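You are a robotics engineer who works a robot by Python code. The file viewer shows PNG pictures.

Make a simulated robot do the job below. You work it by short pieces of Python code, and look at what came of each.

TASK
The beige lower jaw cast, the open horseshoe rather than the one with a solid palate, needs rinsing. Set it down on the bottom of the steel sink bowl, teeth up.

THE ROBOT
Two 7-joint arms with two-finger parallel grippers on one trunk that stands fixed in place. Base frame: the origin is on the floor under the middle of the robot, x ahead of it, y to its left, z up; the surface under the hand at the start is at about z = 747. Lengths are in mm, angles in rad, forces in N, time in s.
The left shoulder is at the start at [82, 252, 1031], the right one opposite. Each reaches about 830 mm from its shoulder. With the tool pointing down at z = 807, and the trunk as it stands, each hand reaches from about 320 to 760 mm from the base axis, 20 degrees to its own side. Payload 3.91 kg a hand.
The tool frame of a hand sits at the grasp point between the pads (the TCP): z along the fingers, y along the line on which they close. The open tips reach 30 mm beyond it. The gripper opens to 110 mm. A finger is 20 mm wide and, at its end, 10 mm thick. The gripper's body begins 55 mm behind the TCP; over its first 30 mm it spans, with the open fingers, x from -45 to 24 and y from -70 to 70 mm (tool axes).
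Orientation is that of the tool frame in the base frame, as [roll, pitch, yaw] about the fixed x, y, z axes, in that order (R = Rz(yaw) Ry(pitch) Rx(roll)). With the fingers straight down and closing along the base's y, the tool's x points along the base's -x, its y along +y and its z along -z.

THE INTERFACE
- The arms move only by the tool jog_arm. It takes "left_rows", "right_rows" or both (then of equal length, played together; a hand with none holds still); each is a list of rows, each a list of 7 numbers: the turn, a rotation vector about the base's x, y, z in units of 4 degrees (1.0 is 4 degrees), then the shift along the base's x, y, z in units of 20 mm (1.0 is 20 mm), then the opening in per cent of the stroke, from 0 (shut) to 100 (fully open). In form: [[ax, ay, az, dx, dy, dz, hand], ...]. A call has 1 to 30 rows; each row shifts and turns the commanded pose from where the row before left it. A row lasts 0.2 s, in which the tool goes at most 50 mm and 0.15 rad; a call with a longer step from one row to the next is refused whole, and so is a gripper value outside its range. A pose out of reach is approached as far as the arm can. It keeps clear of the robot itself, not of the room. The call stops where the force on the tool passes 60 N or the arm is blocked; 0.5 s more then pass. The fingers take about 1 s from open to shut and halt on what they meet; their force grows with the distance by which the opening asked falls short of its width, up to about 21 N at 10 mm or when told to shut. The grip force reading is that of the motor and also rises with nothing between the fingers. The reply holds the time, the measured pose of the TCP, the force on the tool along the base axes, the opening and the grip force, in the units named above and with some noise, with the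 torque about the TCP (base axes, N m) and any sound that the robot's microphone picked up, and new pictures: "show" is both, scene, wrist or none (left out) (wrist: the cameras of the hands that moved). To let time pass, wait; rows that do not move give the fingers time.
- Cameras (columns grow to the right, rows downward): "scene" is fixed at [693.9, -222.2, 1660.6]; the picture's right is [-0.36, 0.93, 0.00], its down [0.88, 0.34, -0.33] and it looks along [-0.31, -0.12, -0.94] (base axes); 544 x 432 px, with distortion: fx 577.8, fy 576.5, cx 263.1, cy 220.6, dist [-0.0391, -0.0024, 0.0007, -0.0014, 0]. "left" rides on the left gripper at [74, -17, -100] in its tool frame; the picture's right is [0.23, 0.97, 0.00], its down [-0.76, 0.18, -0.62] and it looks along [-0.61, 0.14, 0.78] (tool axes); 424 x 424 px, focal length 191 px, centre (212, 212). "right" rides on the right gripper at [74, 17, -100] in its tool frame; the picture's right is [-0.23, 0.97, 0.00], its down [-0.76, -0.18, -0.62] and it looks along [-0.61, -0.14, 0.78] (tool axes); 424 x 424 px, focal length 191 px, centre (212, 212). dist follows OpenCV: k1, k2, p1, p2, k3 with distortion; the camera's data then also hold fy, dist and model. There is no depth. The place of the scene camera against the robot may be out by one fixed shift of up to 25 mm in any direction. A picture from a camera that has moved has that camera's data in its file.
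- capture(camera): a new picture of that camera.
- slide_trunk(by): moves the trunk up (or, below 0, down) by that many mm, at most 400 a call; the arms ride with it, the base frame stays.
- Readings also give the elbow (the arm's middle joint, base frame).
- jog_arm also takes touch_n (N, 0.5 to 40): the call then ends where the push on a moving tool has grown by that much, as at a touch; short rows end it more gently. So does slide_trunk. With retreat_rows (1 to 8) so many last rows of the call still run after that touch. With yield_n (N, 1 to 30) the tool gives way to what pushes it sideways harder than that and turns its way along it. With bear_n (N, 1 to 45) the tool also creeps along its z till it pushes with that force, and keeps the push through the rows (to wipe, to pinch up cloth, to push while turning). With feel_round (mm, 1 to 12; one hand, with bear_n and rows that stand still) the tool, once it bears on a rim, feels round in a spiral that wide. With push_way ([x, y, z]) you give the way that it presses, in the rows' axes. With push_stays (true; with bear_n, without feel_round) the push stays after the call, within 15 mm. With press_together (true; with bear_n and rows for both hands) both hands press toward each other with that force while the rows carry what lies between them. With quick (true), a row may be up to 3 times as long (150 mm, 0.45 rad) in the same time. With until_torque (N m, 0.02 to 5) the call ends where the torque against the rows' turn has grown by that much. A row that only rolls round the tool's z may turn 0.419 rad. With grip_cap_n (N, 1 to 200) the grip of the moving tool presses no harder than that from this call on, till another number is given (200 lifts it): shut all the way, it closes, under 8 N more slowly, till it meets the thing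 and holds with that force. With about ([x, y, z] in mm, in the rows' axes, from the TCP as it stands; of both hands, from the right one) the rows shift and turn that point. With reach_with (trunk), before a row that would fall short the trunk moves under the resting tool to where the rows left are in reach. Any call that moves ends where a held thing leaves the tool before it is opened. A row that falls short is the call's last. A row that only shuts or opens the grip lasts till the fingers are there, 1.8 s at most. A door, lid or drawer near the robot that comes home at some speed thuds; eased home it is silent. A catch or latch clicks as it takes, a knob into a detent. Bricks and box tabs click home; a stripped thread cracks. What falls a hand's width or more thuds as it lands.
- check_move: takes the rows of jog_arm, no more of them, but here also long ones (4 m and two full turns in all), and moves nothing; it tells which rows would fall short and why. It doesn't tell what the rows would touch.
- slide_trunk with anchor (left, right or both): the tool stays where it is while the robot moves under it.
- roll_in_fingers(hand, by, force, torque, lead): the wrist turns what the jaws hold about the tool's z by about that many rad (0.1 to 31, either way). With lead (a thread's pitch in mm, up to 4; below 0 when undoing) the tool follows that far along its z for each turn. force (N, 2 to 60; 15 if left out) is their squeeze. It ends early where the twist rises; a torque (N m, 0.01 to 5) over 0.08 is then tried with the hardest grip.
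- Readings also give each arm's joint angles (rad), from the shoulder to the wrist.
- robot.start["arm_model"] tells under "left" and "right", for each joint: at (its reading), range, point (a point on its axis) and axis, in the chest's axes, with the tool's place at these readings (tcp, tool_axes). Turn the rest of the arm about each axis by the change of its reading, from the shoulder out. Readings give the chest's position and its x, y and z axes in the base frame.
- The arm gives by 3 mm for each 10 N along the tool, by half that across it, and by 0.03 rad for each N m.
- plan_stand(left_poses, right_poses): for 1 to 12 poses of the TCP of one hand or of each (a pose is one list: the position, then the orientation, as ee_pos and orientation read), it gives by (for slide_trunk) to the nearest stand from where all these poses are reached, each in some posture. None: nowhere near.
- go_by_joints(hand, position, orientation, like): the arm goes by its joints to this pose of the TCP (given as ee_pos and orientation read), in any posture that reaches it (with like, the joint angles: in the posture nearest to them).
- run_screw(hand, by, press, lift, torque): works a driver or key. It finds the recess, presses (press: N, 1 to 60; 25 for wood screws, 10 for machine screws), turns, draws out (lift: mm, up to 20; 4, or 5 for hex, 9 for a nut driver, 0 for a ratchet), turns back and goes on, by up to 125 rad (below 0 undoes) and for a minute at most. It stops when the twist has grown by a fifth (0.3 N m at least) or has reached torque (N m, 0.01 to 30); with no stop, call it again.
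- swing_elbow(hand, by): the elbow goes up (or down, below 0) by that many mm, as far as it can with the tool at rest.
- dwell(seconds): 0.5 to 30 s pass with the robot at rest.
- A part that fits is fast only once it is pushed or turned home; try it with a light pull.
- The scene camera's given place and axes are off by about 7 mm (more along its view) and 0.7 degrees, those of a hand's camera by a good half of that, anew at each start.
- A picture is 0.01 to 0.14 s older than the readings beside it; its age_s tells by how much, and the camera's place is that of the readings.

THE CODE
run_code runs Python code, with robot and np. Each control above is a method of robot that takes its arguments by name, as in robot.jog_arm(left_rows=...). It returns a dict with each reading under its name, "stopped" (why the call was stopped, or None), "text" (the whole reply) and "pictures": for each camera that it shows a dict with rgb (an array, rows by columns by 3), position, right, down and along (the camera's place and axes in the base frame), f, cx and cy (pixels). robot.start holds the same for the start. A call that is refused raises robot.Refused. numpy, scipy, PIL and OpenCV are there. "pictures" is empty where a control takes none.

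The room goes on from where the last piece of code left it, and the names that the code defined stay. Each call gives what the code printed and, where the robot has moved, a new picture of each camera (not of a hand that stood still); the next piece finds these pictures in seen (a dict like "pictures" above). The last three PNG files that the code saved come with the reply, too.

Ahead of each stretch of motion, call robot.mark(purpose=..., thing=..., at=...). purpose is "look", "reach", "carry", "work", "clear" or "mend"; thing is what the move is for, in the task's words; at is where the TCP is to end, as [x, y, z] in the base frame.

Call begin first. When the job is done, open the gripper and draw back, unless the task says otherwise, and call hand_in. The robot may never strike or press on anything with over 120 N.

Request:
begin()

```text
The code runs in /workdir/runs/start0.
time: 0.0
left_ee_pos: [466.6, -1.0, 984.6]
left_orientation: [-3.141, 0.0, 3.141]
left_wrist_force: [0.1, 1.3, 0.3]
left_torque: [-0.04, -0.02, 0.05]
left_opening: 109.8
left_grip_force: 0.1
left_joint angles: [2.351, 0.209, -1.365, 1.634, -1.37, 1.799, -1.676]
left_elbow: [407.9, 292.9, 1098.1]
right_ee_pos: [417.2, -445.4, 999.6]
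right_orientation: [-3.141, 0.0, 3.141]
right_wrist_force: [0.2, -0.8, -0.3]
right_torque: [0.04, -0.02, -0.01]
right_opening: 109.9
right_grip_force: 0.1
right_joint angles: [0.428, 1.948, 0.393, 1.911, 1.993, -1.635, 0.461]
right_elbow: [129.8, -556.6, 1157.7]
trunk travel left (down, up): [-292.0, 222.0]
chest position: [65.7, 0.2, 1041.8]
chest axes: [[0.8287, 0.0002, -0.5597], [-0.0002, 1.0, 0.0], [0.5597, 0.0001, 0.8287]]
at 0 s; pictures: scene, right, left
```

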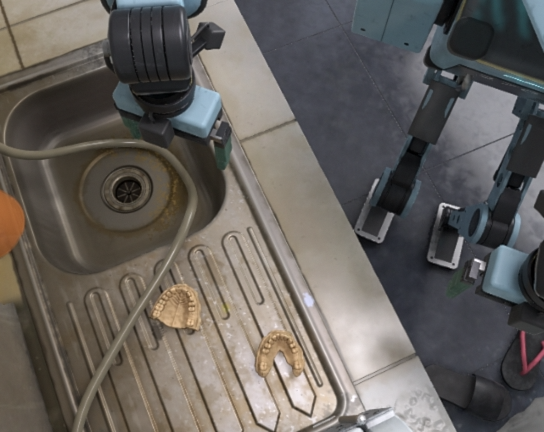

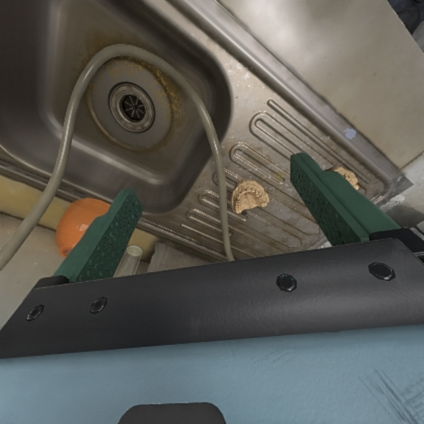

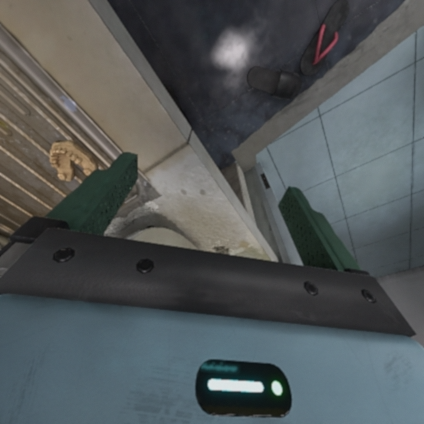

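```python
import cv2, json
from PIL import Image
S=robot.start
print(S.keys())
for k,p in S['pictures'].items():
    print(k,{a:(b if a!='rgb' else b.shape) for a,b in p.items()})
print(S['arm_model'])
def up(p,box,s,name):
    im=Image.fromarray(p['rgb'] if isinstance(p,dict) else p).crop(box)
    im=im.resize((im.width*s,im.height*s),Image.BICUBIC); im.save(name)
up(S['pictures']['scene'],(0,0,544,432),3,'a.png')
up(S['pictures']['right'],(0,0,424,300),3,'b.png')
up(S['pictures']['left'],(0,0,424,300),3,'c.png')
```

```text
dict_keys(['stopped', 'text', 'time', 'left_ee_pos', 'left_orientation', 'left_wrist_force', 'left_torque', 'left_opening', 'left_grip_force', 'left_joint angles', 'left_elbow', 'right_ee_pos', 'right_orientation', 'right_wrist_force', 'right_torque', 'right_opening', 'right_grip_force', 'right_joint angles', 'right_elbow', 'trunk travel left (down, up)', 'chest position', 'chest axes', 'pictures', 'arm_model'])
scene {'position': array([ 693.9, -222.2, 1660.6]), 'right': array([-0.3575,  0.9339,  0.    ]), 'down': array([ 0.881 ,  0.3373, -0.3317]), 'along': array([-0.3098, -0.1186, -0.9434]), 'f': 577.8, 'cx': 263.1, 'cy': 220.6, 'fy': 576.5, 'dist': array([-0.0391, -0.0024,  0.0007, -0.0014,  0.    ]), 'model': 'radial', 'age_s': 0.069, 'rgb': (432, 544, 3)}
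right {'position': array([ 344.3, -428.7, 1099.5]), 'right': array([ 0.2268,  0.974 , -0.0015]), 'down': array([ 0.7623, -0.1766,  0.6226]), 'along': array([ 0.6062, -0.1424, -0.7825]), 'f': 190.8, 'cx': 212.0, 'cy': 212.0, 'age_s': 0.081, 'rgb': (424, 424, 3)}
left {'position': array([ 393.8,  -16.8, 1084. ]), 'right': array([-0.2286,  0.9735, -0.    ]), 'down': array([0.7608, 0.1787, 0.6239]), 'along': array([ 0.6074,  0.1427, -0.7815]), 'f': 190.8, 'cx': 212.0, 'cy': 212.0, 'age_s': 0.064, 'rgb': (424, 424, 3)}
{'left': {'at': [2.35026, 0.20944, -1.36432, 1.63345, -1.36921, 1.79996, -1.67499], 'range': [[-1.15192, 2.96706], [-0.40143, 2.56563], [-2.56563, 2.56563], [0.03491, 2.51327], [-2.86234, 2.86234], [-2.00713, 2.00713], [-3.00197, 3.00197]], 'point': [[20.0, 182.0, 0.0], [20.0, 252.0, 0.0], [89.5, 272.8, 68.6], [251.5, 292.5, 237.5], [268.2, 201.7, 282.7], [259.2, -0.6, 334.0], [290.0, -0.6, 288.4]], 'axis': [[0.0, -1.0, 0.0], [-0.703, 0.0, 0.7112], [-0.6957, -0.2079, -0.6876], [0.7183, -0.2005, -0.6662], [0.0429, 0.9685, -0.2453], [0.8241, 0.1045, 0.5567], [-0.5598, 0.0001, 0.8286]], 'slides': [False, False, False, False, False, False, False], 'tcp': [365.6, -0.6, 176.5], 'tool_axes': [[-0.8286, -0.0004, -0.5598], [-0.0003, 1.0, -0.0004], [0.5598, -0.0001, -0.8286]]}, 'right': {'at': [0.42848, 1.94796, 0.39218, 1.91183, 1.99247, -1.63607, 0.46042], 'range': [[-1.15192, 2.96706], [-0.40143, 2.56563], [-2.56563, 2.56563], [0.03491, 2.51327], [-2.86234, 2.86234], [-2.00713, 2.00713], [-3.00197, 3.00197]], 'point': [[20.0, -182.0, 0.0], [20.0, -252.0, 0.0], [4.7, -344.8, 33.4], [-10.1, -557.2, 132.7], [61.7, -538.5, 203.7], [208.8, -445.8, 319.5], [239.6, -445.8, 274.0]], 'axis': [[0.0, -1.0, 0.0], [-0.9096, 0.0, -0.4155], [-0.153, -0.9297, 0.335], [-0.7046, 0.3403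, 0.6227], [0.7042, 0.4437, 0.5543], [0.3684, -0.8957, 0.2489], [0.5598, -0.0001, -0.8286]], 'slides': [False, False, False, False, False, False, False], 'tcp': [315.2, -445.8, 162.1], 'tool_axes': [[-0.8286, -0.0003, -0.5598], [-0.0002, 1.0, -0.0002], [0.5598, -0.0001, -0.8286]]}}
at 0 s; pictures: a.png, b.png, c.png
```

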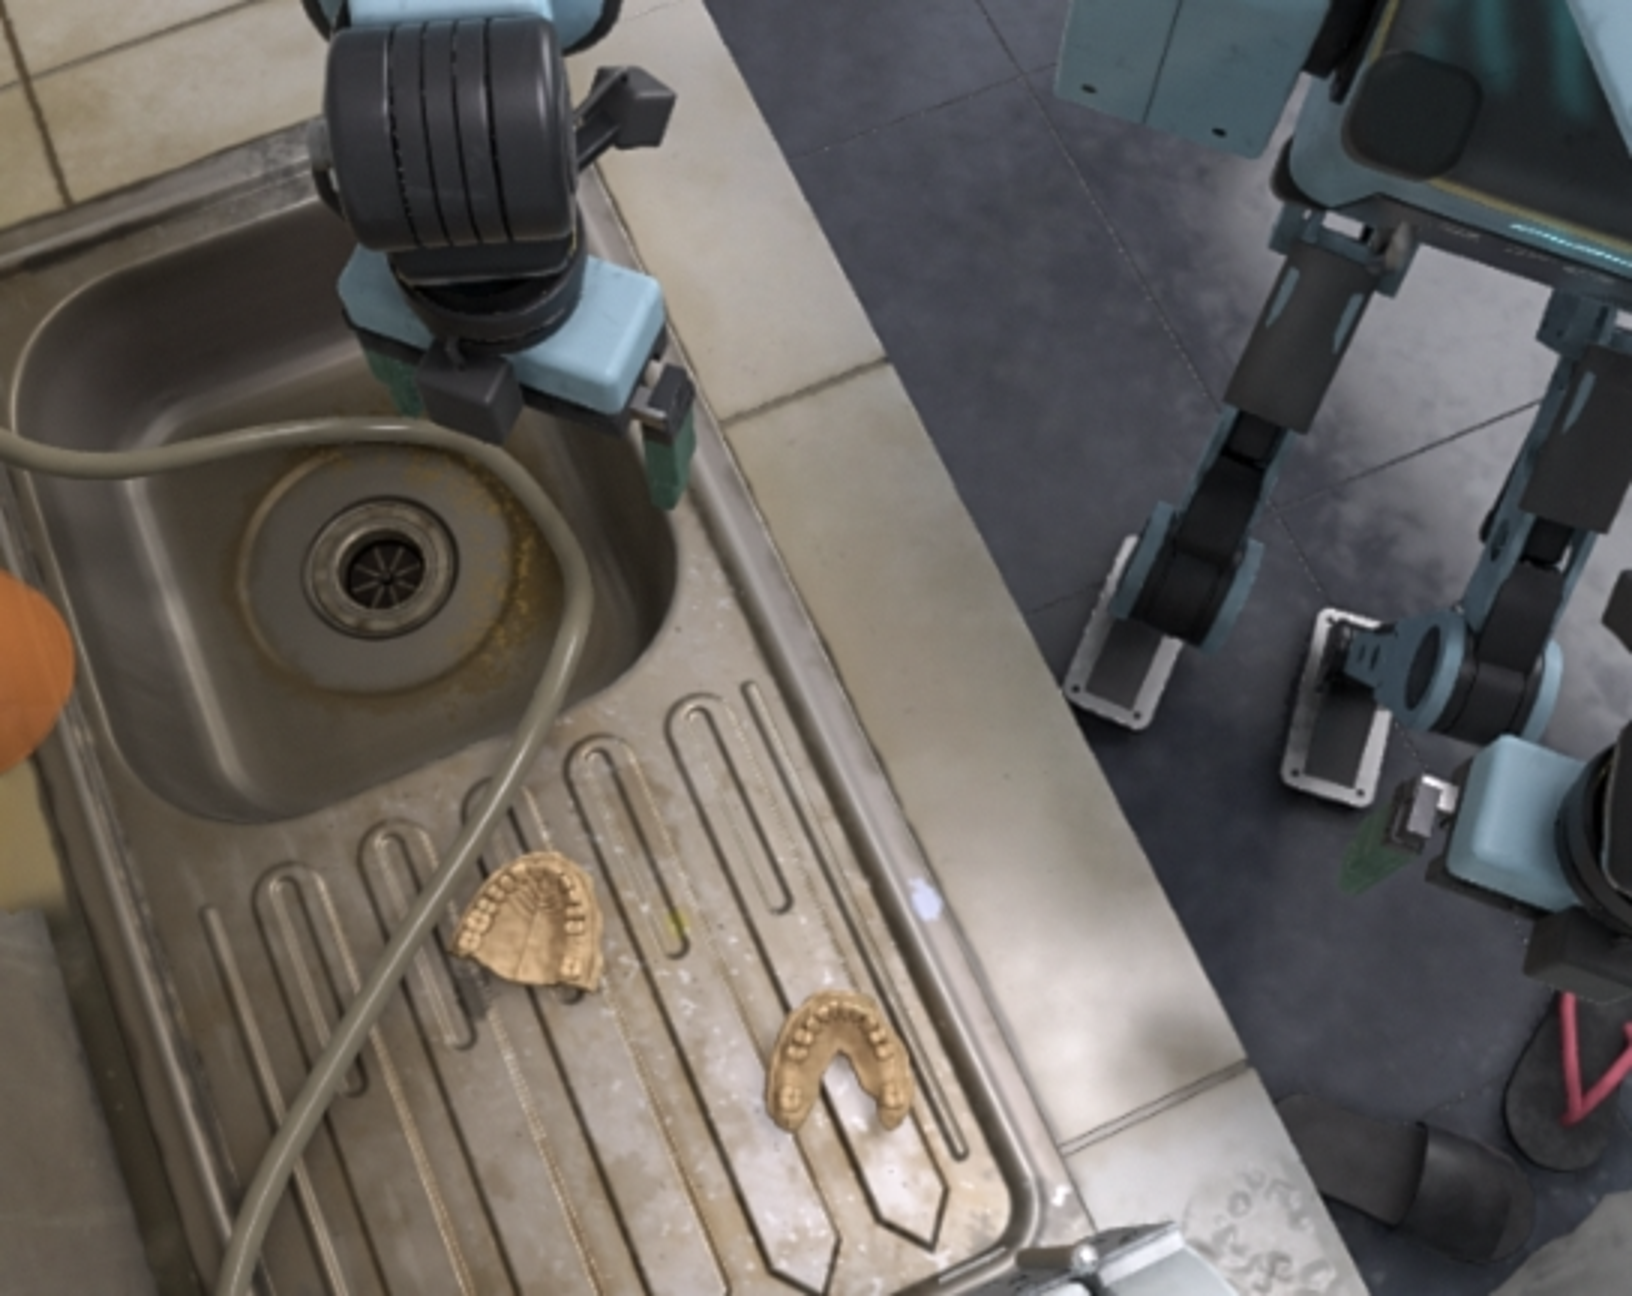

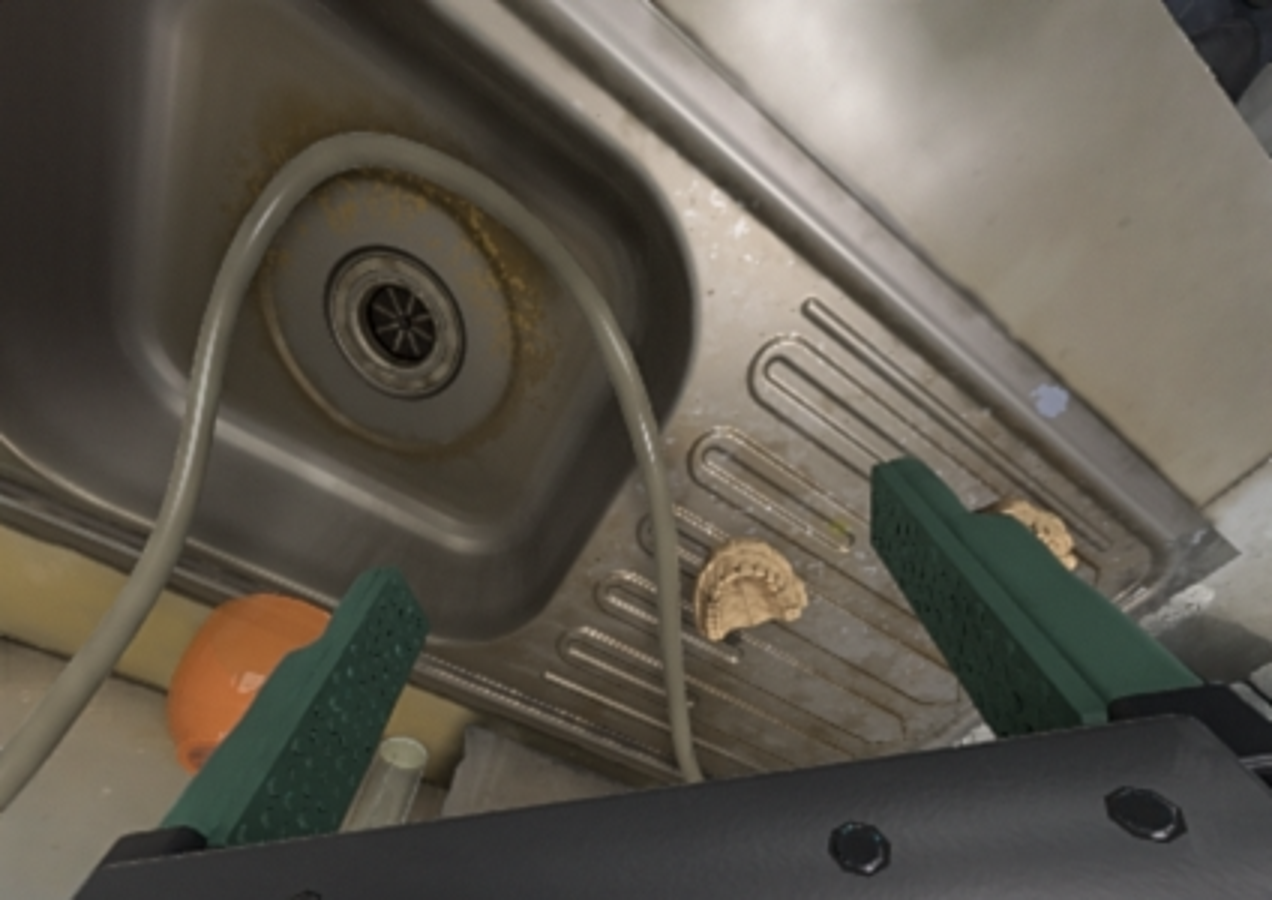

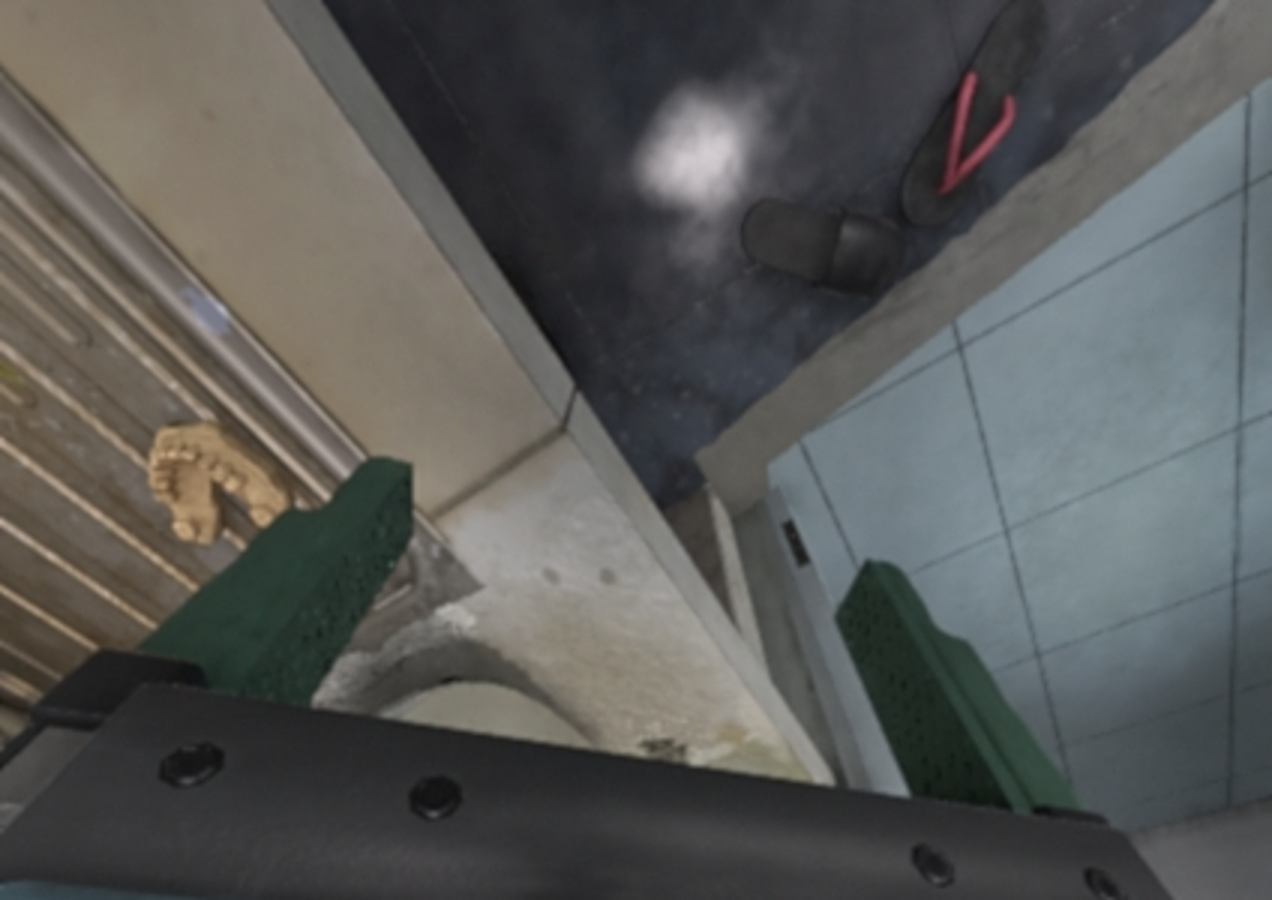

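```python
P0=S['pictures']
def ray(p,uv):
    uv=np.array(uv,float)
    if 'dist' in p:
        K=np.array([[p['f'],0,p['cx']],[0,p['fy'],p['cy']],[0,0,1]])
        x,y=cv2.undistortPoints(uv.reshape(1,1,2),K,np.array(p['dist']))[0,0]
    else:
        x=(uv[0]-p['cx'])/p['f']; y=(uv[1]-p['cy'])/p['f']
    d=p['along']+x*p['right']+y*p['down']
    return np.array(p['position'],float),d/np.linalg.norm(d)
def proj(p,X):
    X=np.atleast_2d(np.array(X,float))-p['position']
    c=np.stack([X@p['right'],X@p['down'],X@p['along']],1)
    if 'dist' in p:
        K=np.array([[p['f'],0,p['cx']],[0,p['fy'],p['cy']],[0,0,1]])
        return cv2.projectPoints(c,np.zeros(3),np.zeros(3),K,np.array(p['dist']))[0][:,0]
    return np.stack([p['cx']+p['f']*c[:,0]/c[:,2],p['cy']+p['f']*c[:,1]/c[:,2]],1)
def tri(obs):
    A=np.zeros((3,3));b=np.zeros(3);R=[]
    for p,uv in obs:
        o,d=ray(p,uv);M=np.eye(3)-np.outer(d,d);A+=M;b+=M@o;R.append((o,M))
    X=np.linalg.solve(A,b)
    return X,[round(float(np.linalg.norm(M@(X-o))),1) for o,M in R]
def onz(p,uv,z):
    o,d=ray(p,uv);return o+d*(z-o[2])/d[2]
u3=lambda u,v:((u+.5)/3-.5,(v+.5)/3-.5)
np.set_printoptions(precision=1,suppress=True,linewidth=150)
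F={'drain':{'scene':(386,577),'right':(404,321)},
'ring':{'scene':(380,567),'right':(395,322)},
'blue':{'scene':(926,900),'right':(1049,400),'left':(207,312)},
'yellow':{'scene':(678,922),'right':(838,527),'left':(8,375)},
'tile':{'scene':(1249,1063),'left':(566,428)},
'tile2':{'scene':(1062,1150),'left':(432,516),'right':(1203,505)},
'g1':{'scene':(752,685),'right':(810,303)},
'g2':{'scene':(207,910),'right':(548,675)},
'g3':{'scene':(783,912),'left':(85,342)},
'g4':{'scene':(961,1158),'right':(1108,549)},
'castL':{'scene':(791,1102),'left':(183,525)},
'castR':{'scene':(897,1098),'left':(261,515)},
}
for k,v in F.items():
    print(k,*tri([(P0[c],u3(*uv)) for c,uv in v.items()]))
    if len(v)==3: print('   LR',*tri([(P0[c],u3(*v[c])) for c in('left','right')]))
up(P0['scene'],(240,315,320,395),10,'a.png')
up(P0['left'],(35,125,115,205),10,'c.png')
for h in('left','right'):
    t=np.array(S[h+'_ee_pos'])
    print(h,(proj(P0['scene'],[t+[0,60,-30],t+[0,-60,-30]])+.5)*3)
    print(h,(proj(P0[h],[t+[0,60,-30],t+[0,-60,-30]])+.5)*3)
```

```text
drain [ 385.4 -625.   601.7] [1.0, 1.0]
ring [ 383.6 -627.6  612.5] [0.9, 0.9]
blue [ 495.1 -219.5  752.8] [1.9, 1.0, 1.2]
   LR [ 495.3 -218.2  752.6] [0.2, 0.2]
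yellow [ 553.9 -338.1  747.2] [3.1, 0.8, 2.6]
   LR [ 555.9 -337.1  745.3] [0.1, 0.1]
tile [514.4 -33.  741.9] [1.7, 1.7]
tile2 [ 589.5 -108.6  749.9] [5.0, 3.1, 3.3]
   LR [ 588.1 -105.9  751.3] [1.6, 1.6]
g1 [ 414.6 -351.4  750.5] [0.4, 0.4]
g2 [ 636.5 -574.   751.8] [1.7, 1.7]
g3 [ 527.1 -290.   745.4] [0.7, 0.7]
g4 [ 612.2 -159.   752. ] [1.7, 1.7]
castL [ 619.1 -250.5  766. ] [0.2, 0.2]
castR [ 598.8 -201.1  769.1] [0.1, 0.1]
left [[1627.8  976.6]
 [1347.6  875.2]]
left [[847.  594.2]
 [391.8 500.6]]
right [[668.3 504.3]
 [419.3 417. ]]
right [[878.9 502.5]
 [425.8 594.6]]
at 0 s; pictures: a.png, c.png
```

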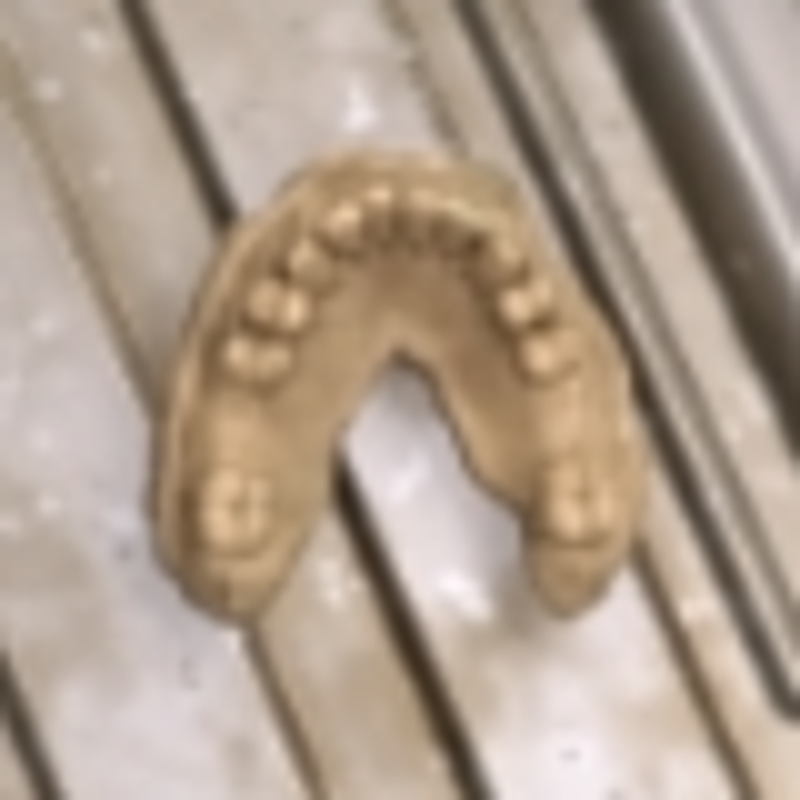

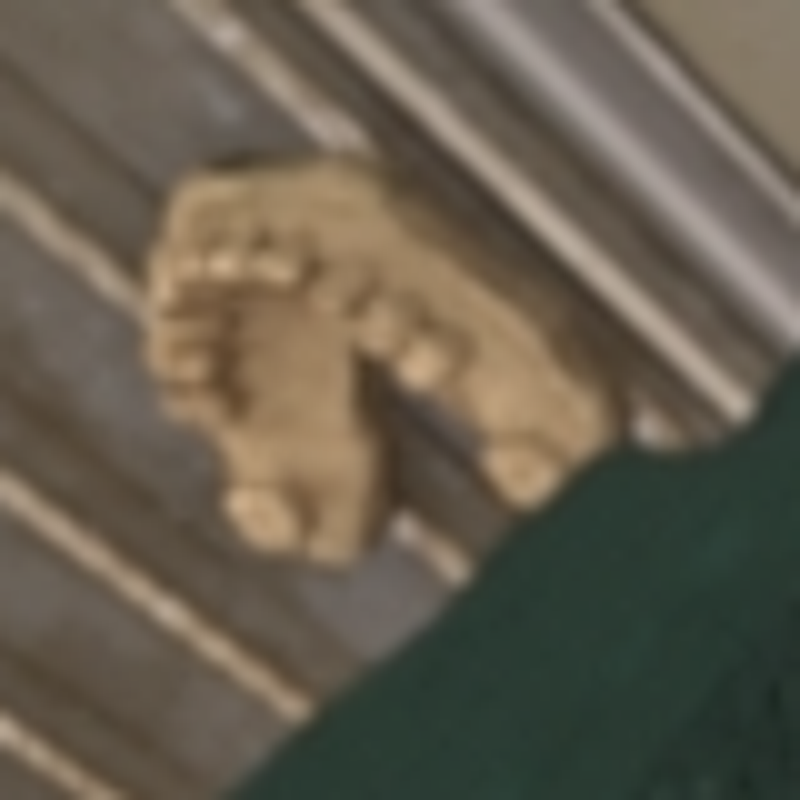

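```python
from scipy.interpolate import splprep,splev
hs=[(0,445),(50,460),(110,465),(180,456),(250,441),(320,432),(380,430),(440,438),(490,458),(535,500),(565,545),(578,590),(572,635),(550,695),(520,760),(480,825),(440,890),(400,955),(360,1020),(320,1090),(280,1160),(250,1230),(232,1290)]
hr=[(0,790),(50,725),(100,655),(145,590),(175,520),(195,440),(208,360),(230,280),(265,215),(310,168),(360,148),(410,155),(470,185),(530,228),(580,285),(620,360),(648,440),(665,530),(672,620),(678,700),(692,775)]
def dens(h,n=400):
    t,_=splprep(np.array(h,float).T,s=0);return np.array(splev(np.linspace(0,1,n),t)).T
HR=dens(hr)
for uv in hs:
    res=[tri([(P0['scene'],u3(*uv)),(P0['right'],u3(*q))]) for q in HR]
    e=np.array([r[1][0] for r in res])
    mins=[i for i in range(len(e)) if e[i]==e[max(0,i-15):i+15].min() and e[i]<6]
    out=[];last=-99
    for i in mins:
        if i-last>10: out.append((HR[i].round(),res[i][0],float(e[i])))
        last=i
    print(uv,out)
def ortho(p,z,x0,x1,y0,y1,s=2,grid=50):
    # picture: up = +x, left = +y
    xs=np.arange(x1,x0,-1/s);ys=np.arange(y1,y0,-1/s)
    X,Y=np.meshgrid(xs,ys,indexing='ij')
    uv=proj(p,np.stack([X.ravel(),Y.ravel(),np.full(X.size,z)],1)).reshape(*X.shape,2).astype(np.float32)
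    im=cv2.remap(p['rgb'],uv[...,0],uv[...,1],cv2.INTER_CUBIC)
    ov=im.copy()
    for x in range(int(np.ceil(x0/grid)*grid),int(x1),grid):
        r=int((x1-x)*s);cv2.line(ov,(0,r),(im.shape[1],r),(0,255,255),1);cv2.putText(im,str(x),(2,r-2),0,.45,(255,255,0),1);cv2.putText(ov,str(x),(2,r-2),0,.45,(255,255,0),1)
    for y in range(int(np.ceil(y0/grid)*grid),int(y1),grid):
        c=int((y1-y)*s);cv2.line(ov,(c,0),(c,im.shape[0]),(0,255,255),1);cv2.putText(im,str(y),(c+2,12),0,.45,(255,255,0),1);cv2.putText(ov,str(y),(c+2,12),0,.45,(255,255,0),1)
    return cv2.addWeighted(im,.7,ov,.3,0)
Image.fromarray(ortho(P0['scene'],748,100,800,-950,-50,1.5)).save('a.png')
Image.fromarray(np.hstack([ortho(P0[c],618,150,620,-880,-400,1.6) for c in('scene','right')])).save('b.png')
Image.fromarray(ortho(P0['right'],748,100,800,-950,-50,1.5)).save('c.png')
```

```text
(0, 445) [(array([110., 641.]), array([ 466.4, -743.7,  864.4]), 0.0)]
(50, 460) [(array([149., 584.]), array([ 454.4, -737.2,  829. ]), 0.1)]
(110, 465) [(array([179., 508.]), array([ 431.6, -732.6,  782.2]), 0.1)]
(180, 456) [(array([199., 418.]), array([ 395.6, -726.7,  729.3]), 0.1)]
(250, 441) [(array([214., 331.]), array([ 355.9, -715. ,  683.6]), 0.2)]
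(320, 432) [(array([240., 258.]), array([ 323.6, -690.4,  653.8]), 0.3)]
(380, 430) [(array([272., 206.]), array([ 302.7, -660.9,  638.5]), 0.1)]
(440, 438) [(array([317., 163.]), array([ 289. , -626.3,  625.8]), 0.0)]
(490, 458) [(array([372., 148.]), array([ 289.8, -589.4,  623.5]), 0.5), (array([692., 775.]), array([ 445.2, -444. , 1022.5]), 4.2)]
(535, 500) [(array([446., 171.]), array([ 311.8, -545.6,  635.9]), 0.2), (array([671., 603.]), array([ 435.9, -440.6,  968.8]), 0.1)]
(565, 545) [(array([511., 212.]), array([ 340.9, -509.5,  655.3]), 0.1), (array([653., 458.]), array([ 423.8, -441.7,  891.7]), 0.1)]
(578, 590) [(array([556., 254.]), array([ 367.8, -488.1,  660.6]), 0.1), (array([623., 366.]), array([ 412. , -452.2,  796.1]), 0.0)]
(572, 635) [(array([548., 245.]), array([ 366.4, -505.9,  559.3]), 0.0), (array([628., 381.]), array([ 427.1, -453.3,  763.4]), 0.0)]
(550, 695) [(array([517., 217.]), array([ 343.7, -569.5,  296.8]), 0.1), (array([650., 447.]), array([ 464.5, -449.6,  767.2]), 0.1)]
(520, 760) [(array([488., 197.]), array([ 305. , -689.2, -169.3]), 0.4), (array([662., 507.]), array([ 503.9, -450.2,  766.8]), 0.1)]
(480, 825) [(array([462., 180.]), array([  217.2,  -963.9, -1186.5]), 1.1), (array([668., 565.]), array([ 544.7, -454.5,  769.2]), 0.2)]
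(440, 890) [(array([442., 169.]), array([  -62. , -1853.8, -4470.5]), 3.1), (array([672., 615.]), array([ 584.4, -459.6,  771.2]), 0.2)]
(400, 955) [(array([674., 653.]), array([ 622.5, -465.2,  768.2]), 0.0)]
(360, 1020) [(array([414., 156.]), array([ 895.6, 1256.5, 6983.3]), 0.0), (array([677., 688.]), array([ 660. , -470.3,  766.5]), 0.2)]
(320, 1090) [(array([407., 154.]), array([ 677.6,  574.1, 4492.5]), 2.3), (array([681., 722.]), array([ 699.1, -474. ,  767.3]), 0.1)]
(280, 1160) [(array([399., 152.]), array([ 600.1,  329.6, 3593.4]), 1.2), (array([688., 760.]), array([ 736.8, -475. ,  777.2]), 0.0)]
(250, 1230) [(array([395., 151.]), array([ 560.7,  207.6, 3166.8]), 0.5), (array([692., 775.]), array([ 773. , -477.1,  765.5]), 0.2)]
(232, 1290) [(array([395., 151.]), array([ 538.3,  140.9, 2952.5]), 1.1), (array([691., 771.]), array([ 805.2, -481.3,  735.7]), 0.0)]
at 0 s; pictures: a.png, b.png, c.png
```

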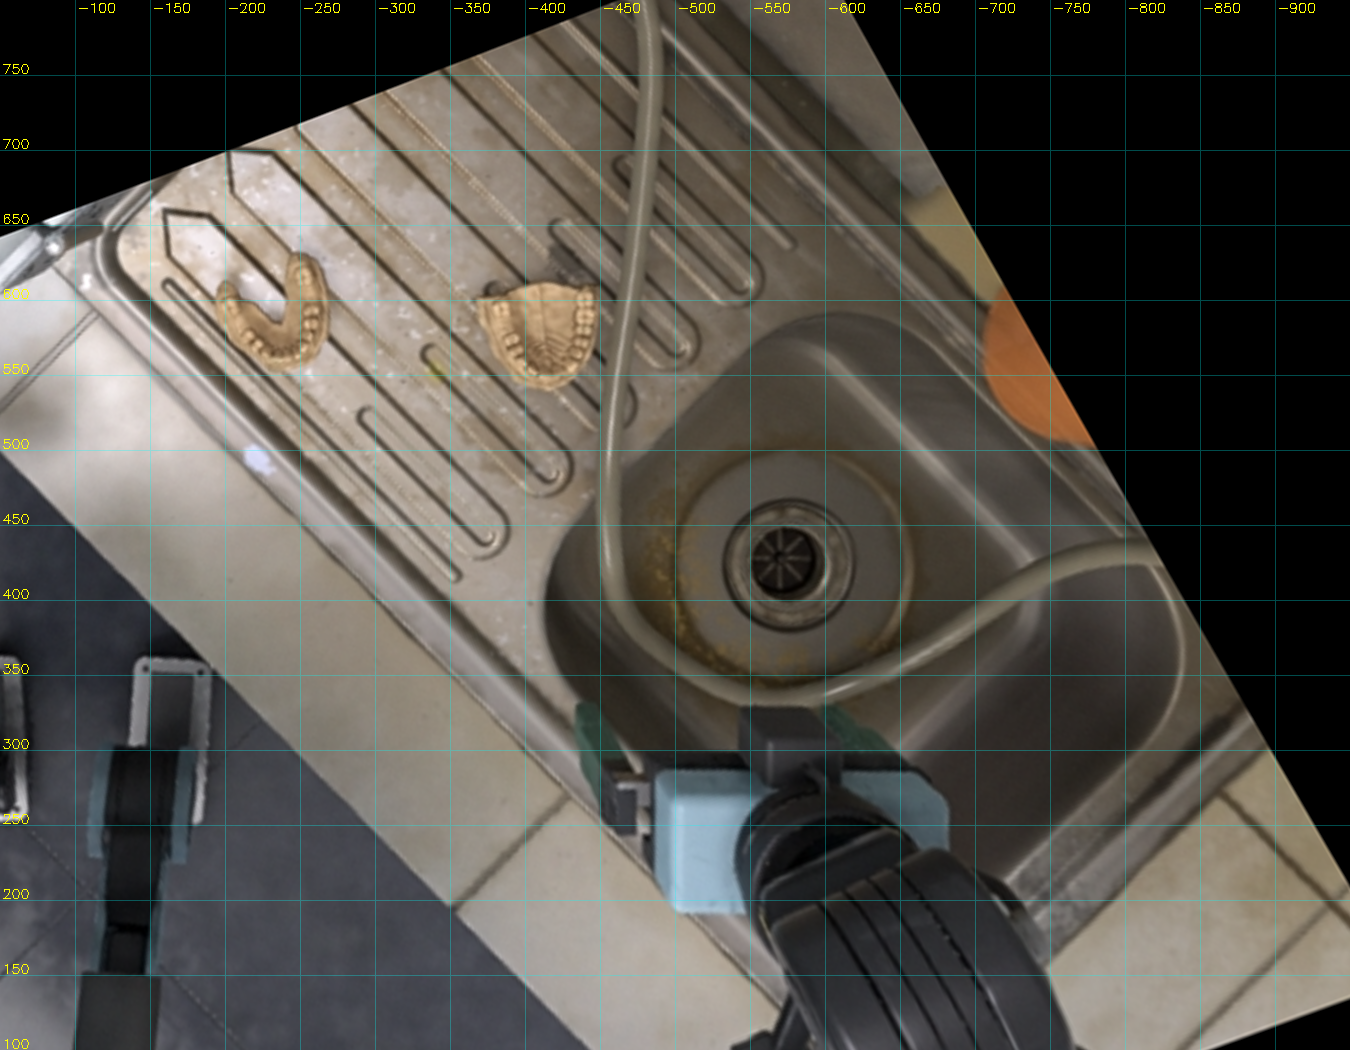

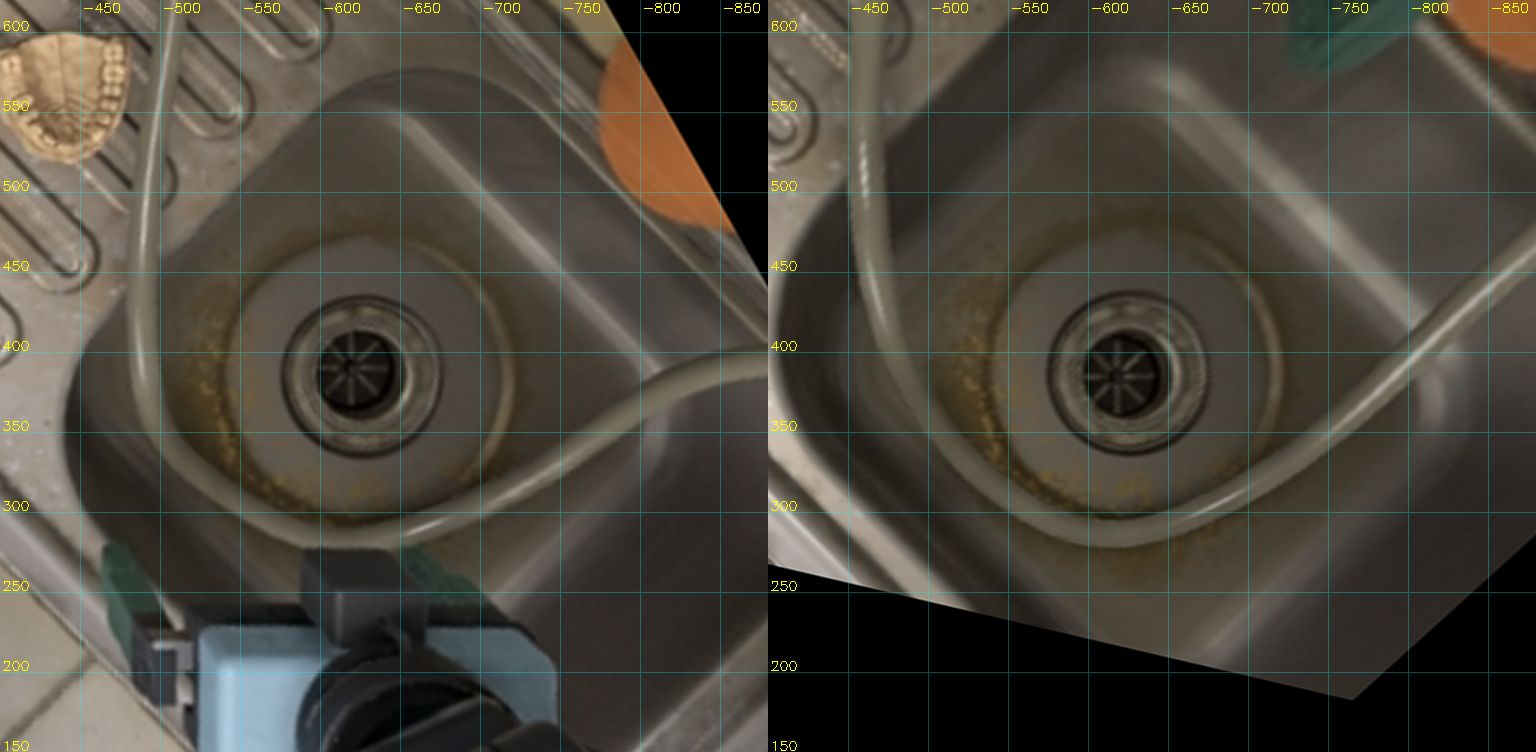

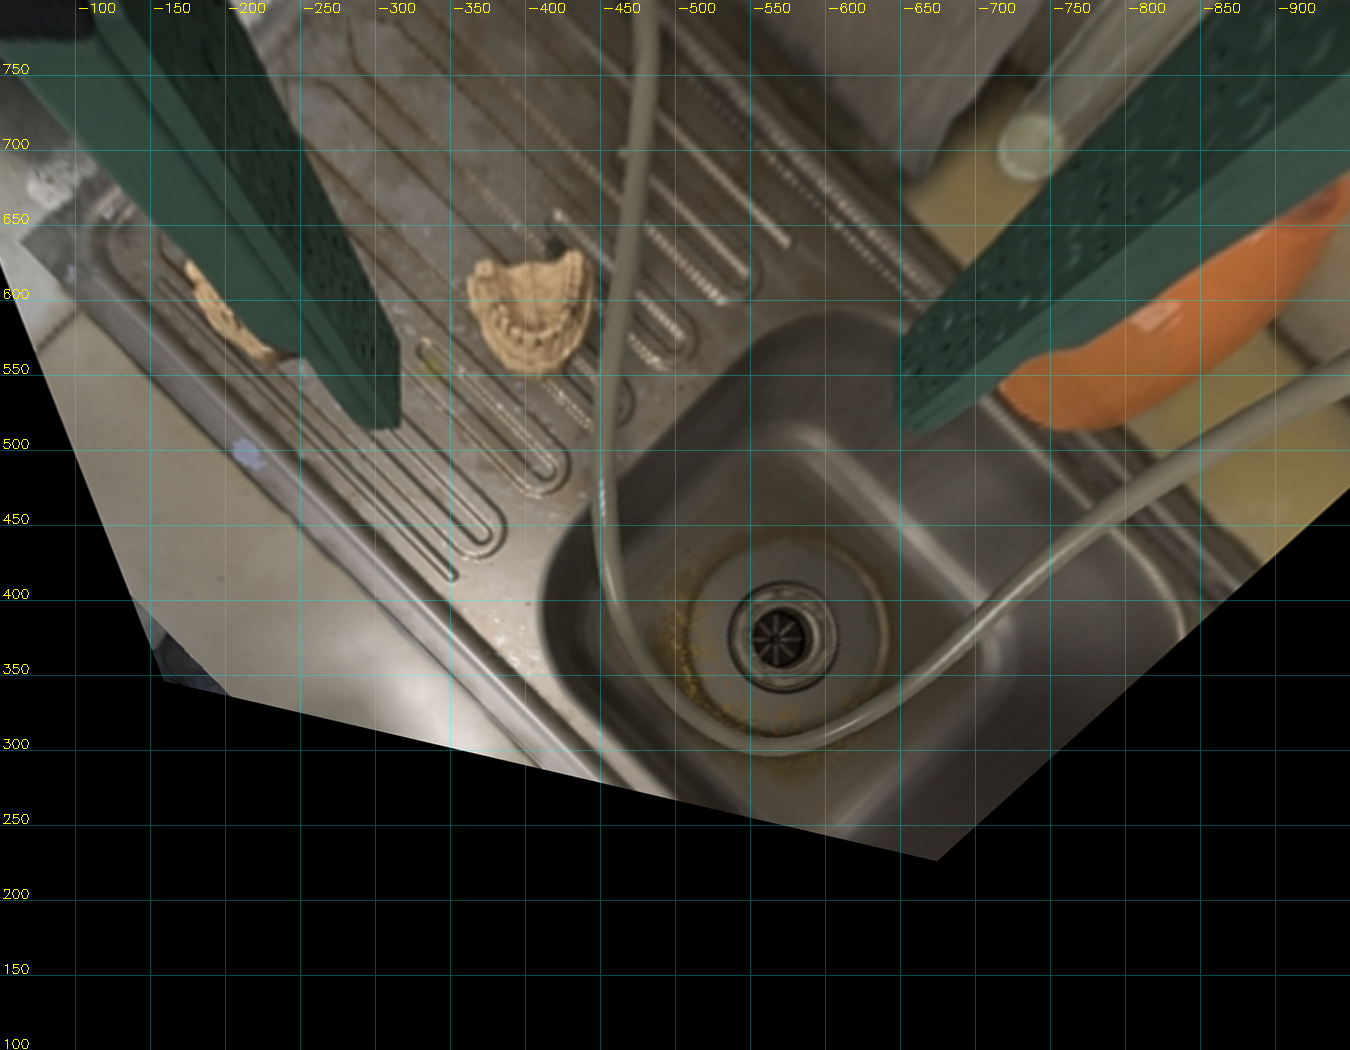

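```python
from scipy.spatial.transform import Rotation as Rot
u10=lambda u,v,ox,oy:(ox+(u+.5)/10-.5,oy+(v+.5)/10-.5)
for n,a,b in [('molL',(235,508),(262,515)),('molR',(580,502),(522,472)),('pmR2',(545,357),(425,362)),('pmR1',(527,300),(382,325)),('inc',(440,205),(250,268))]:
    print(n,*tri([(P0['scene'],u10(*a,240,315)),(P0['left'],u10(*b,35,125))]))
for uv in [(172,370),(155,450),(155,530),(630,370),(645,450),(637,530),(400,150),(235,625),(565,618),(400,350)]:
    print(uv,onz(P0['scene'],u10(*uv,240,315),756))
def path(pts,n,yaw=0,op0=100,op1=None,turn_end=1.0):
    # Bezier through control points, eased; returns rows
    from math import comb
    pts=np.array(pts,float);m=len(pts)-1
    t=np.linspace(0,1,500)
    B=sum(comb(m,i)*(t**i*(1-t)**(m-i))[:,None]*pts[i] for i in range(m+1))
    L=np.r_[0,np.cumsum(np.linalg.norm(np.diff(B,axis=0),axis=1))]
    s=(1-np.cos(np.linspace(0,np.pi,n+1)))/2
    Q=np.stack([np.interp(s*L[-1],L,B[:,k]) for k in range(3)],1)
    w=(1-np.cos(np.clip(np.linspace(0,1,n+1)/turn_end,0,1)*np.pi))/2
    if op1 is None: op1=op0
    return [[0,0,float((w[i+1]-w[i])*yaw/4),*map(float,(Q[i+1]-Q[i])/20),float(op0+(op1-op0)*w[i+1])] for i in range(n)]
p0=np.array(S['right_ee_pos'])
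W=[p0,[597,-230,850],[597,-230,781],[597,-230,850],[485,-612,850],[485,-612,648]]
Y=[0,21,21,21,0,0]
rows=[[0,0,(Y[i+1]-Y[i])/4,*((np.array(W[i+1])-W[i])/20).tolist(),85] for i in range(5)]
print(robot.check_move(right_rows=rows)['text'])
print((proj(P0['scene'],[P0['right']['position'],p0+[45,0,70],p0+[24,70,55],p0+[24,-70,55],p0+[0,0,190]])+.5)*3)
up(P0['scene'],(280,372,440,432),8,'a.png')
```

```text
molL [ 618.6 -250.2  769.4] [1.8, 1.8]
molR [ 598.9 -202.1  769. ] [1.4, 1.4]
pmR2 [ 580.4 -214.7  769.2] [1.2, 1.2]
pmR1 [ 573.8 -219.9  770.7] [1.6, 1.6]
inc [ 565.9 -237.   774.3] [1.9, 1.9]
(172, 370) [ 600.3 -268.4  756. ]
(155, 450) [ 612.5 -266.5  756. ]
(155, 530) [ 623.7 -262.1  756. ]
(630, 370) [ 575.1 -202.5  756. ]
(645, 450) [ 585.7 -196.3  756. ]
(637, 530) [ 597.4 -193.4  756. ]
(400, 150) [ 556.  -247.5  756. ]
(235, 625) [ 632.5 -245.7  756. ]
(565, 618) [ 613.7 -199.2  756. ]
(400, 350) [ 584.9 -236.7  756. ]
every row is in reach
[[613.6 165. ]
 [459.2 443.9]
 [654.  473.7]
 [327.7 360.1]
 [451.  159.9]]
at 0 s; pictures: scene, a.png
```

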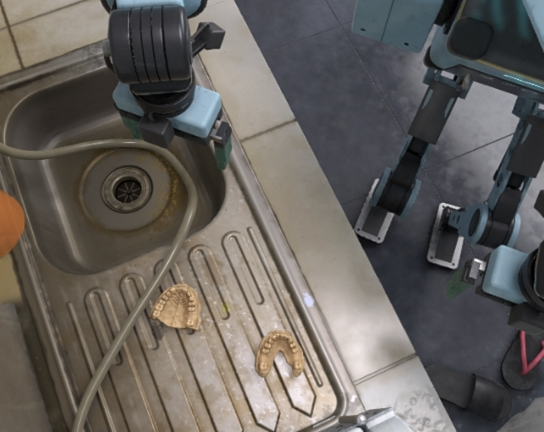

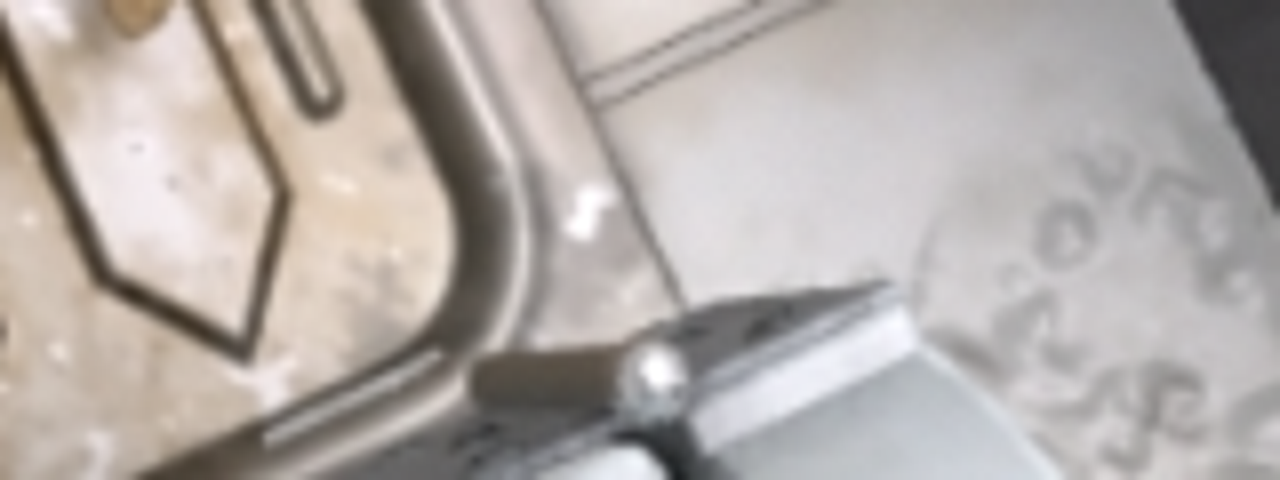

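```python
H=np.array([596,-231,838.])
rows=path([p0,[560,-275,985],[596,-231,930],H],14,yaw=21,op0=100,op1=87,turn_end=.9)
print(robot.check_move(right_rows=rows)['text'], np.linalg.norm(np.array(rows)[:,3:6],axis=1).max()*20)
robot.mark(purpose='reach',thing='beige lower jaw cast',at=[596,-231,781])
r=robot.jog_arm(right_rows=rows,show='both');print(r['text'])
P1=r['pictures'];R1=r
up(P1['right'],(60,90,360,290),5,'a.png')
```

```text
every row is in reach 40.0954125120211
time: 3.2
left_ee_pos: [466.5, -1.1, 984.6]
left_orientation: [-3.141, 0.0, 3.141]
left_wrist_force: [0.5, -0.3, 0.0]
left_torque: [0.01, -0.01, 0.01]
left_opening: 109.8
left_grip_force: 0.0
left_joint angles: [2.349, 0.209, -1.365, 1.634, -1.37, 1.799, -1.676]
left_elbow: [406.5, 291.8, 1097.0]
right_ee_pos: [596.0, -230.5, 838.5]
right_orientation: [3.138, -0.001, -2.774]
right_wrist_force: [0.2, 0.4, 0.4]
right_torque: [-0.01, 0.01, -0.01]
right_opening: 95.3
right_grip_force: 0.1
right_joint angles: [-0.686, 2.538, 1.101, 1.47, 1.852, -1.304, 0.401]
right_elbow: [361.1, -418.6, 1100.2]
right joints allow a turn about the tool's z of: [2.618, -3.316]
trunk travel left (down, up): [-292.0, 222.0]
chest position: [65.5, 0.8, 1044.4]
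chest axes: [[0.8291, 0.0, -0.5591], [0.0, 1.0, 0.0], [0.5591, 0.0, 0.8291]]
at 3 s; pictures: scene, right, a.png
```

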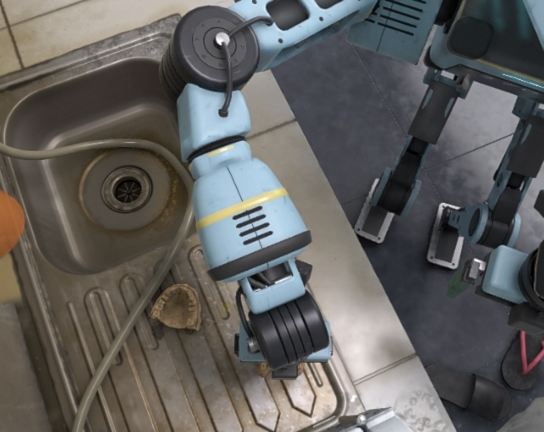

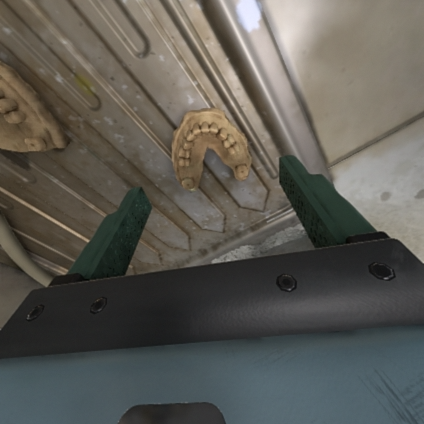

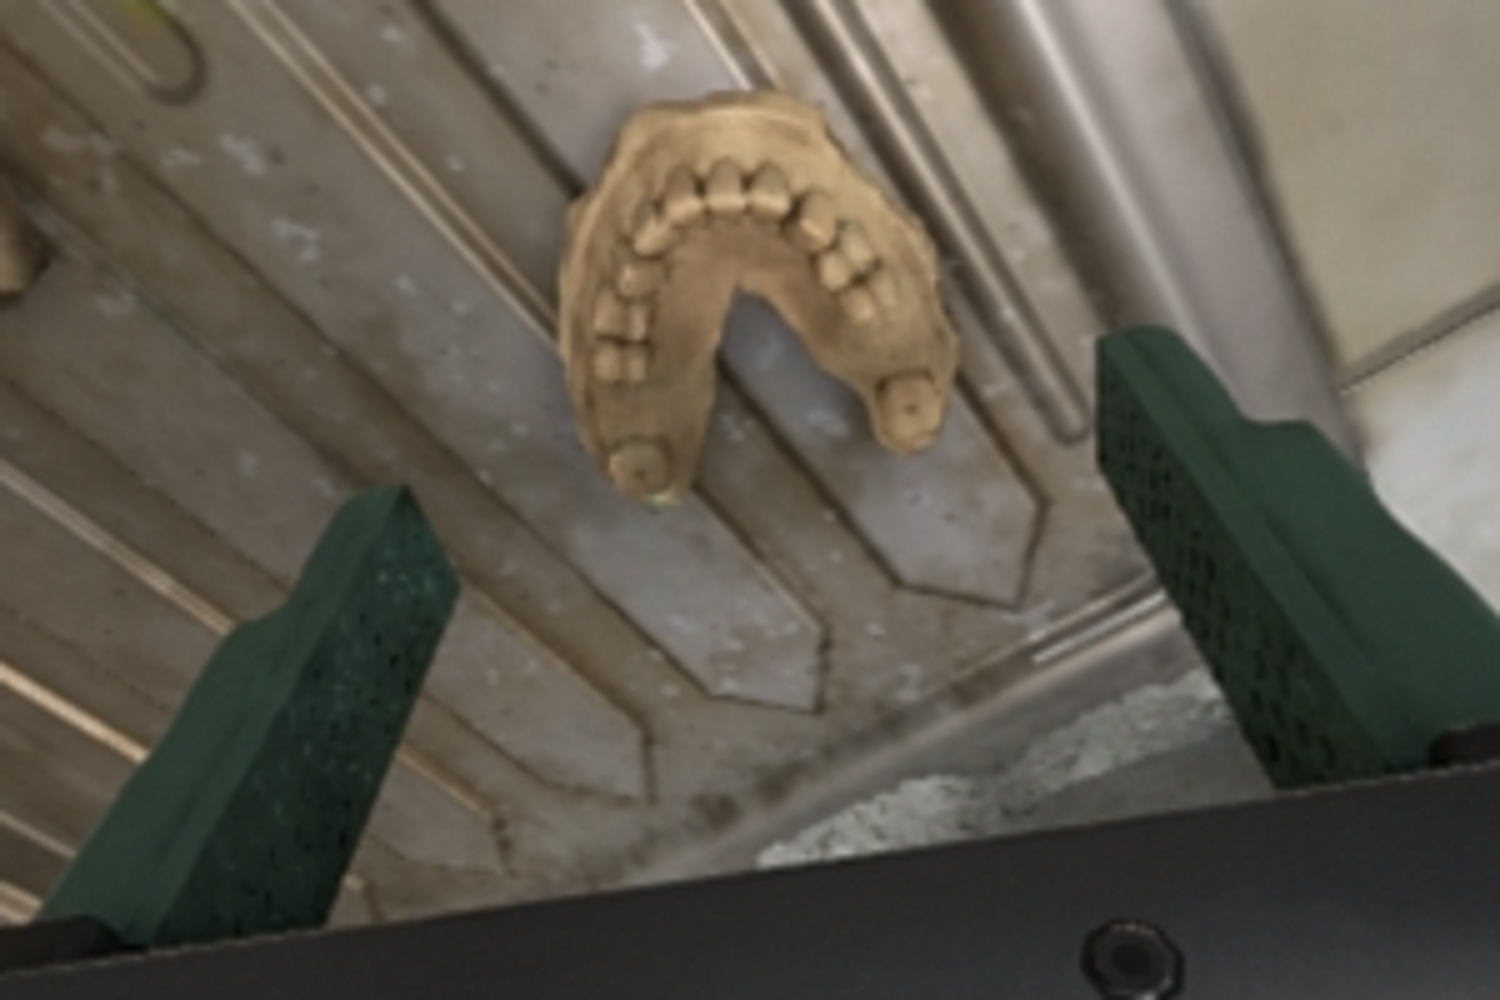

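```python
u5=lambda u,v:(60+(u+.5)/5-.5,90+(v+.5)/5-.5)
c1=P1['right']
for n,a,b,c in [('molL',(235,508),(262,515),(640,470)),('molR',(580,502),(522,472),(910,407))]:
    o=[(P0['scene'],u10(*a,240,315)),(P0['left'],u10(*b,35,125)),(c1,u5(*c))]
    print(n,*tri(o),*tri([o[0],o[2]]),*tri(o[1:]))
for n,a,c in [('spot',u10(357,105,240,315),(652,48)),('arrow1',u3(933,1248),(1018,605)),('arrow1b',u3(946,1187),(1044,503)),('arrow1c',u3(878,1218),(900,585)),('arrow2',u3(837,1243),(826,635)),('g4',u3(961,1158),(1075,438)),('w',u10(465,605,240,315),(822,420))]:
    print(n,*tri([(P0['scene'],a),(c1,u5(*c))]))
print('blue',*tri([(P0['right'],u3(1049,400)),(c1,(248,13))]))
print('yellow',*tri([(P0['right'],u3(838,527)),(c1,(85,80))]))
print('g4',*tri([(P0['right'],u3(1108,549)),(c1,u5(1075,438))]))
print('tile2',*tri([(P0['right'],u3(1203,505)),(P0['left'],u3(432,516)),(c1,u5(1343,388))]))
def draw(im,c,yaw,op,x1,y1,s):
    a=np.radians(yaw);ex=np.array([np.cos(a),np.sin(a)]);ey=np.array([-np.sin(a),np.cos(a)])
    for sg in(1,-1):
        q=[np.array(c[:2])+ex*i+ey*sg*j for i,j in[(-10,op/2),(10,op/2),(10,op/2+10),(-10,op/2+10)]]
        cv2.polylines(im,[np.array([[(y1-p[1])*s,(x1-p[0])*s] for p in q],np.int32)],True,(255,0,0),1)
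    cv2.circle(im,(int((y1-c[1])*s),int((x1-c[0])*s)),3,(255,0,0),-1)
    return im
Image.fromarray(np.hstack([draw(ortho(p,756,525,665,-300,-160,5,20),H,21,95,665,-160,5) for p in(c1,P0['scene'])])).save('a.png')
Rt=Rot.from_euler('xyz',R1['right_orientation']).as_matrix();t=np.array(R1['right_ee_pos'])
for uv in [(410,487),(459,580),(1098,340),(1098,462)]:
    print(Rt.T@(onz(c1,u5(*uv),t[2]-30)-t))
up(P1['scene'],(0,20,280,300),4,'b.png')
```

```text
molL [ 619.5 -250.8  770.7] [2.1, 2.5, 2.7] [ 618.1 -251.5  777.6] [0.3, 0.3] [ 624.8 -252.8  764.2] [1.1, 1.1]
molR [ 599.5 -201.9  770.4] [1.9, 1.5, 1.7] [ 598.7 -203.2  776.2] [0.2, 0.2] [ 601.3 -201.5  768.3] [1.0, 1.0]
spot [ 551.1 -256.4  751.2] [0.0, 0.0]
arrow1 [ 659.2 -158.5  751.7] [0.6, 0.6]
arrow1b [ 629.1 -162.2  752.7] [0.7, 0.7]
arrow1c [ 655.7 -189.4  753.6] [0.3, 0.3]
arrow2 [ 674.2 -204.2  753. ] [0.4, 0.4]
g4 [ 613.  -159.9  751. ] [0.5, 0.5]
w [ 616.8 -214.5  749.3] [0.5, 0.5]
blue [ 494.5 -220.5  755.5] [0.6, 0.6]
yellow [ 549.3 -339.4  755.4] [0.6, 0.6]
g4 [ 609.9 -160.5  754.9] [1.1, 1.1]
tile2 [ 590.7 -106.   749.8] [1.5, 3.1, 3.2]
[  8.7 -55.7  29.8]
[-10.  -55.9  29.8]
[ 8.8 50.2 30.2]
[-11.4  49.9  30.2]
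at 3 s; pictures: a.png, b.png
```

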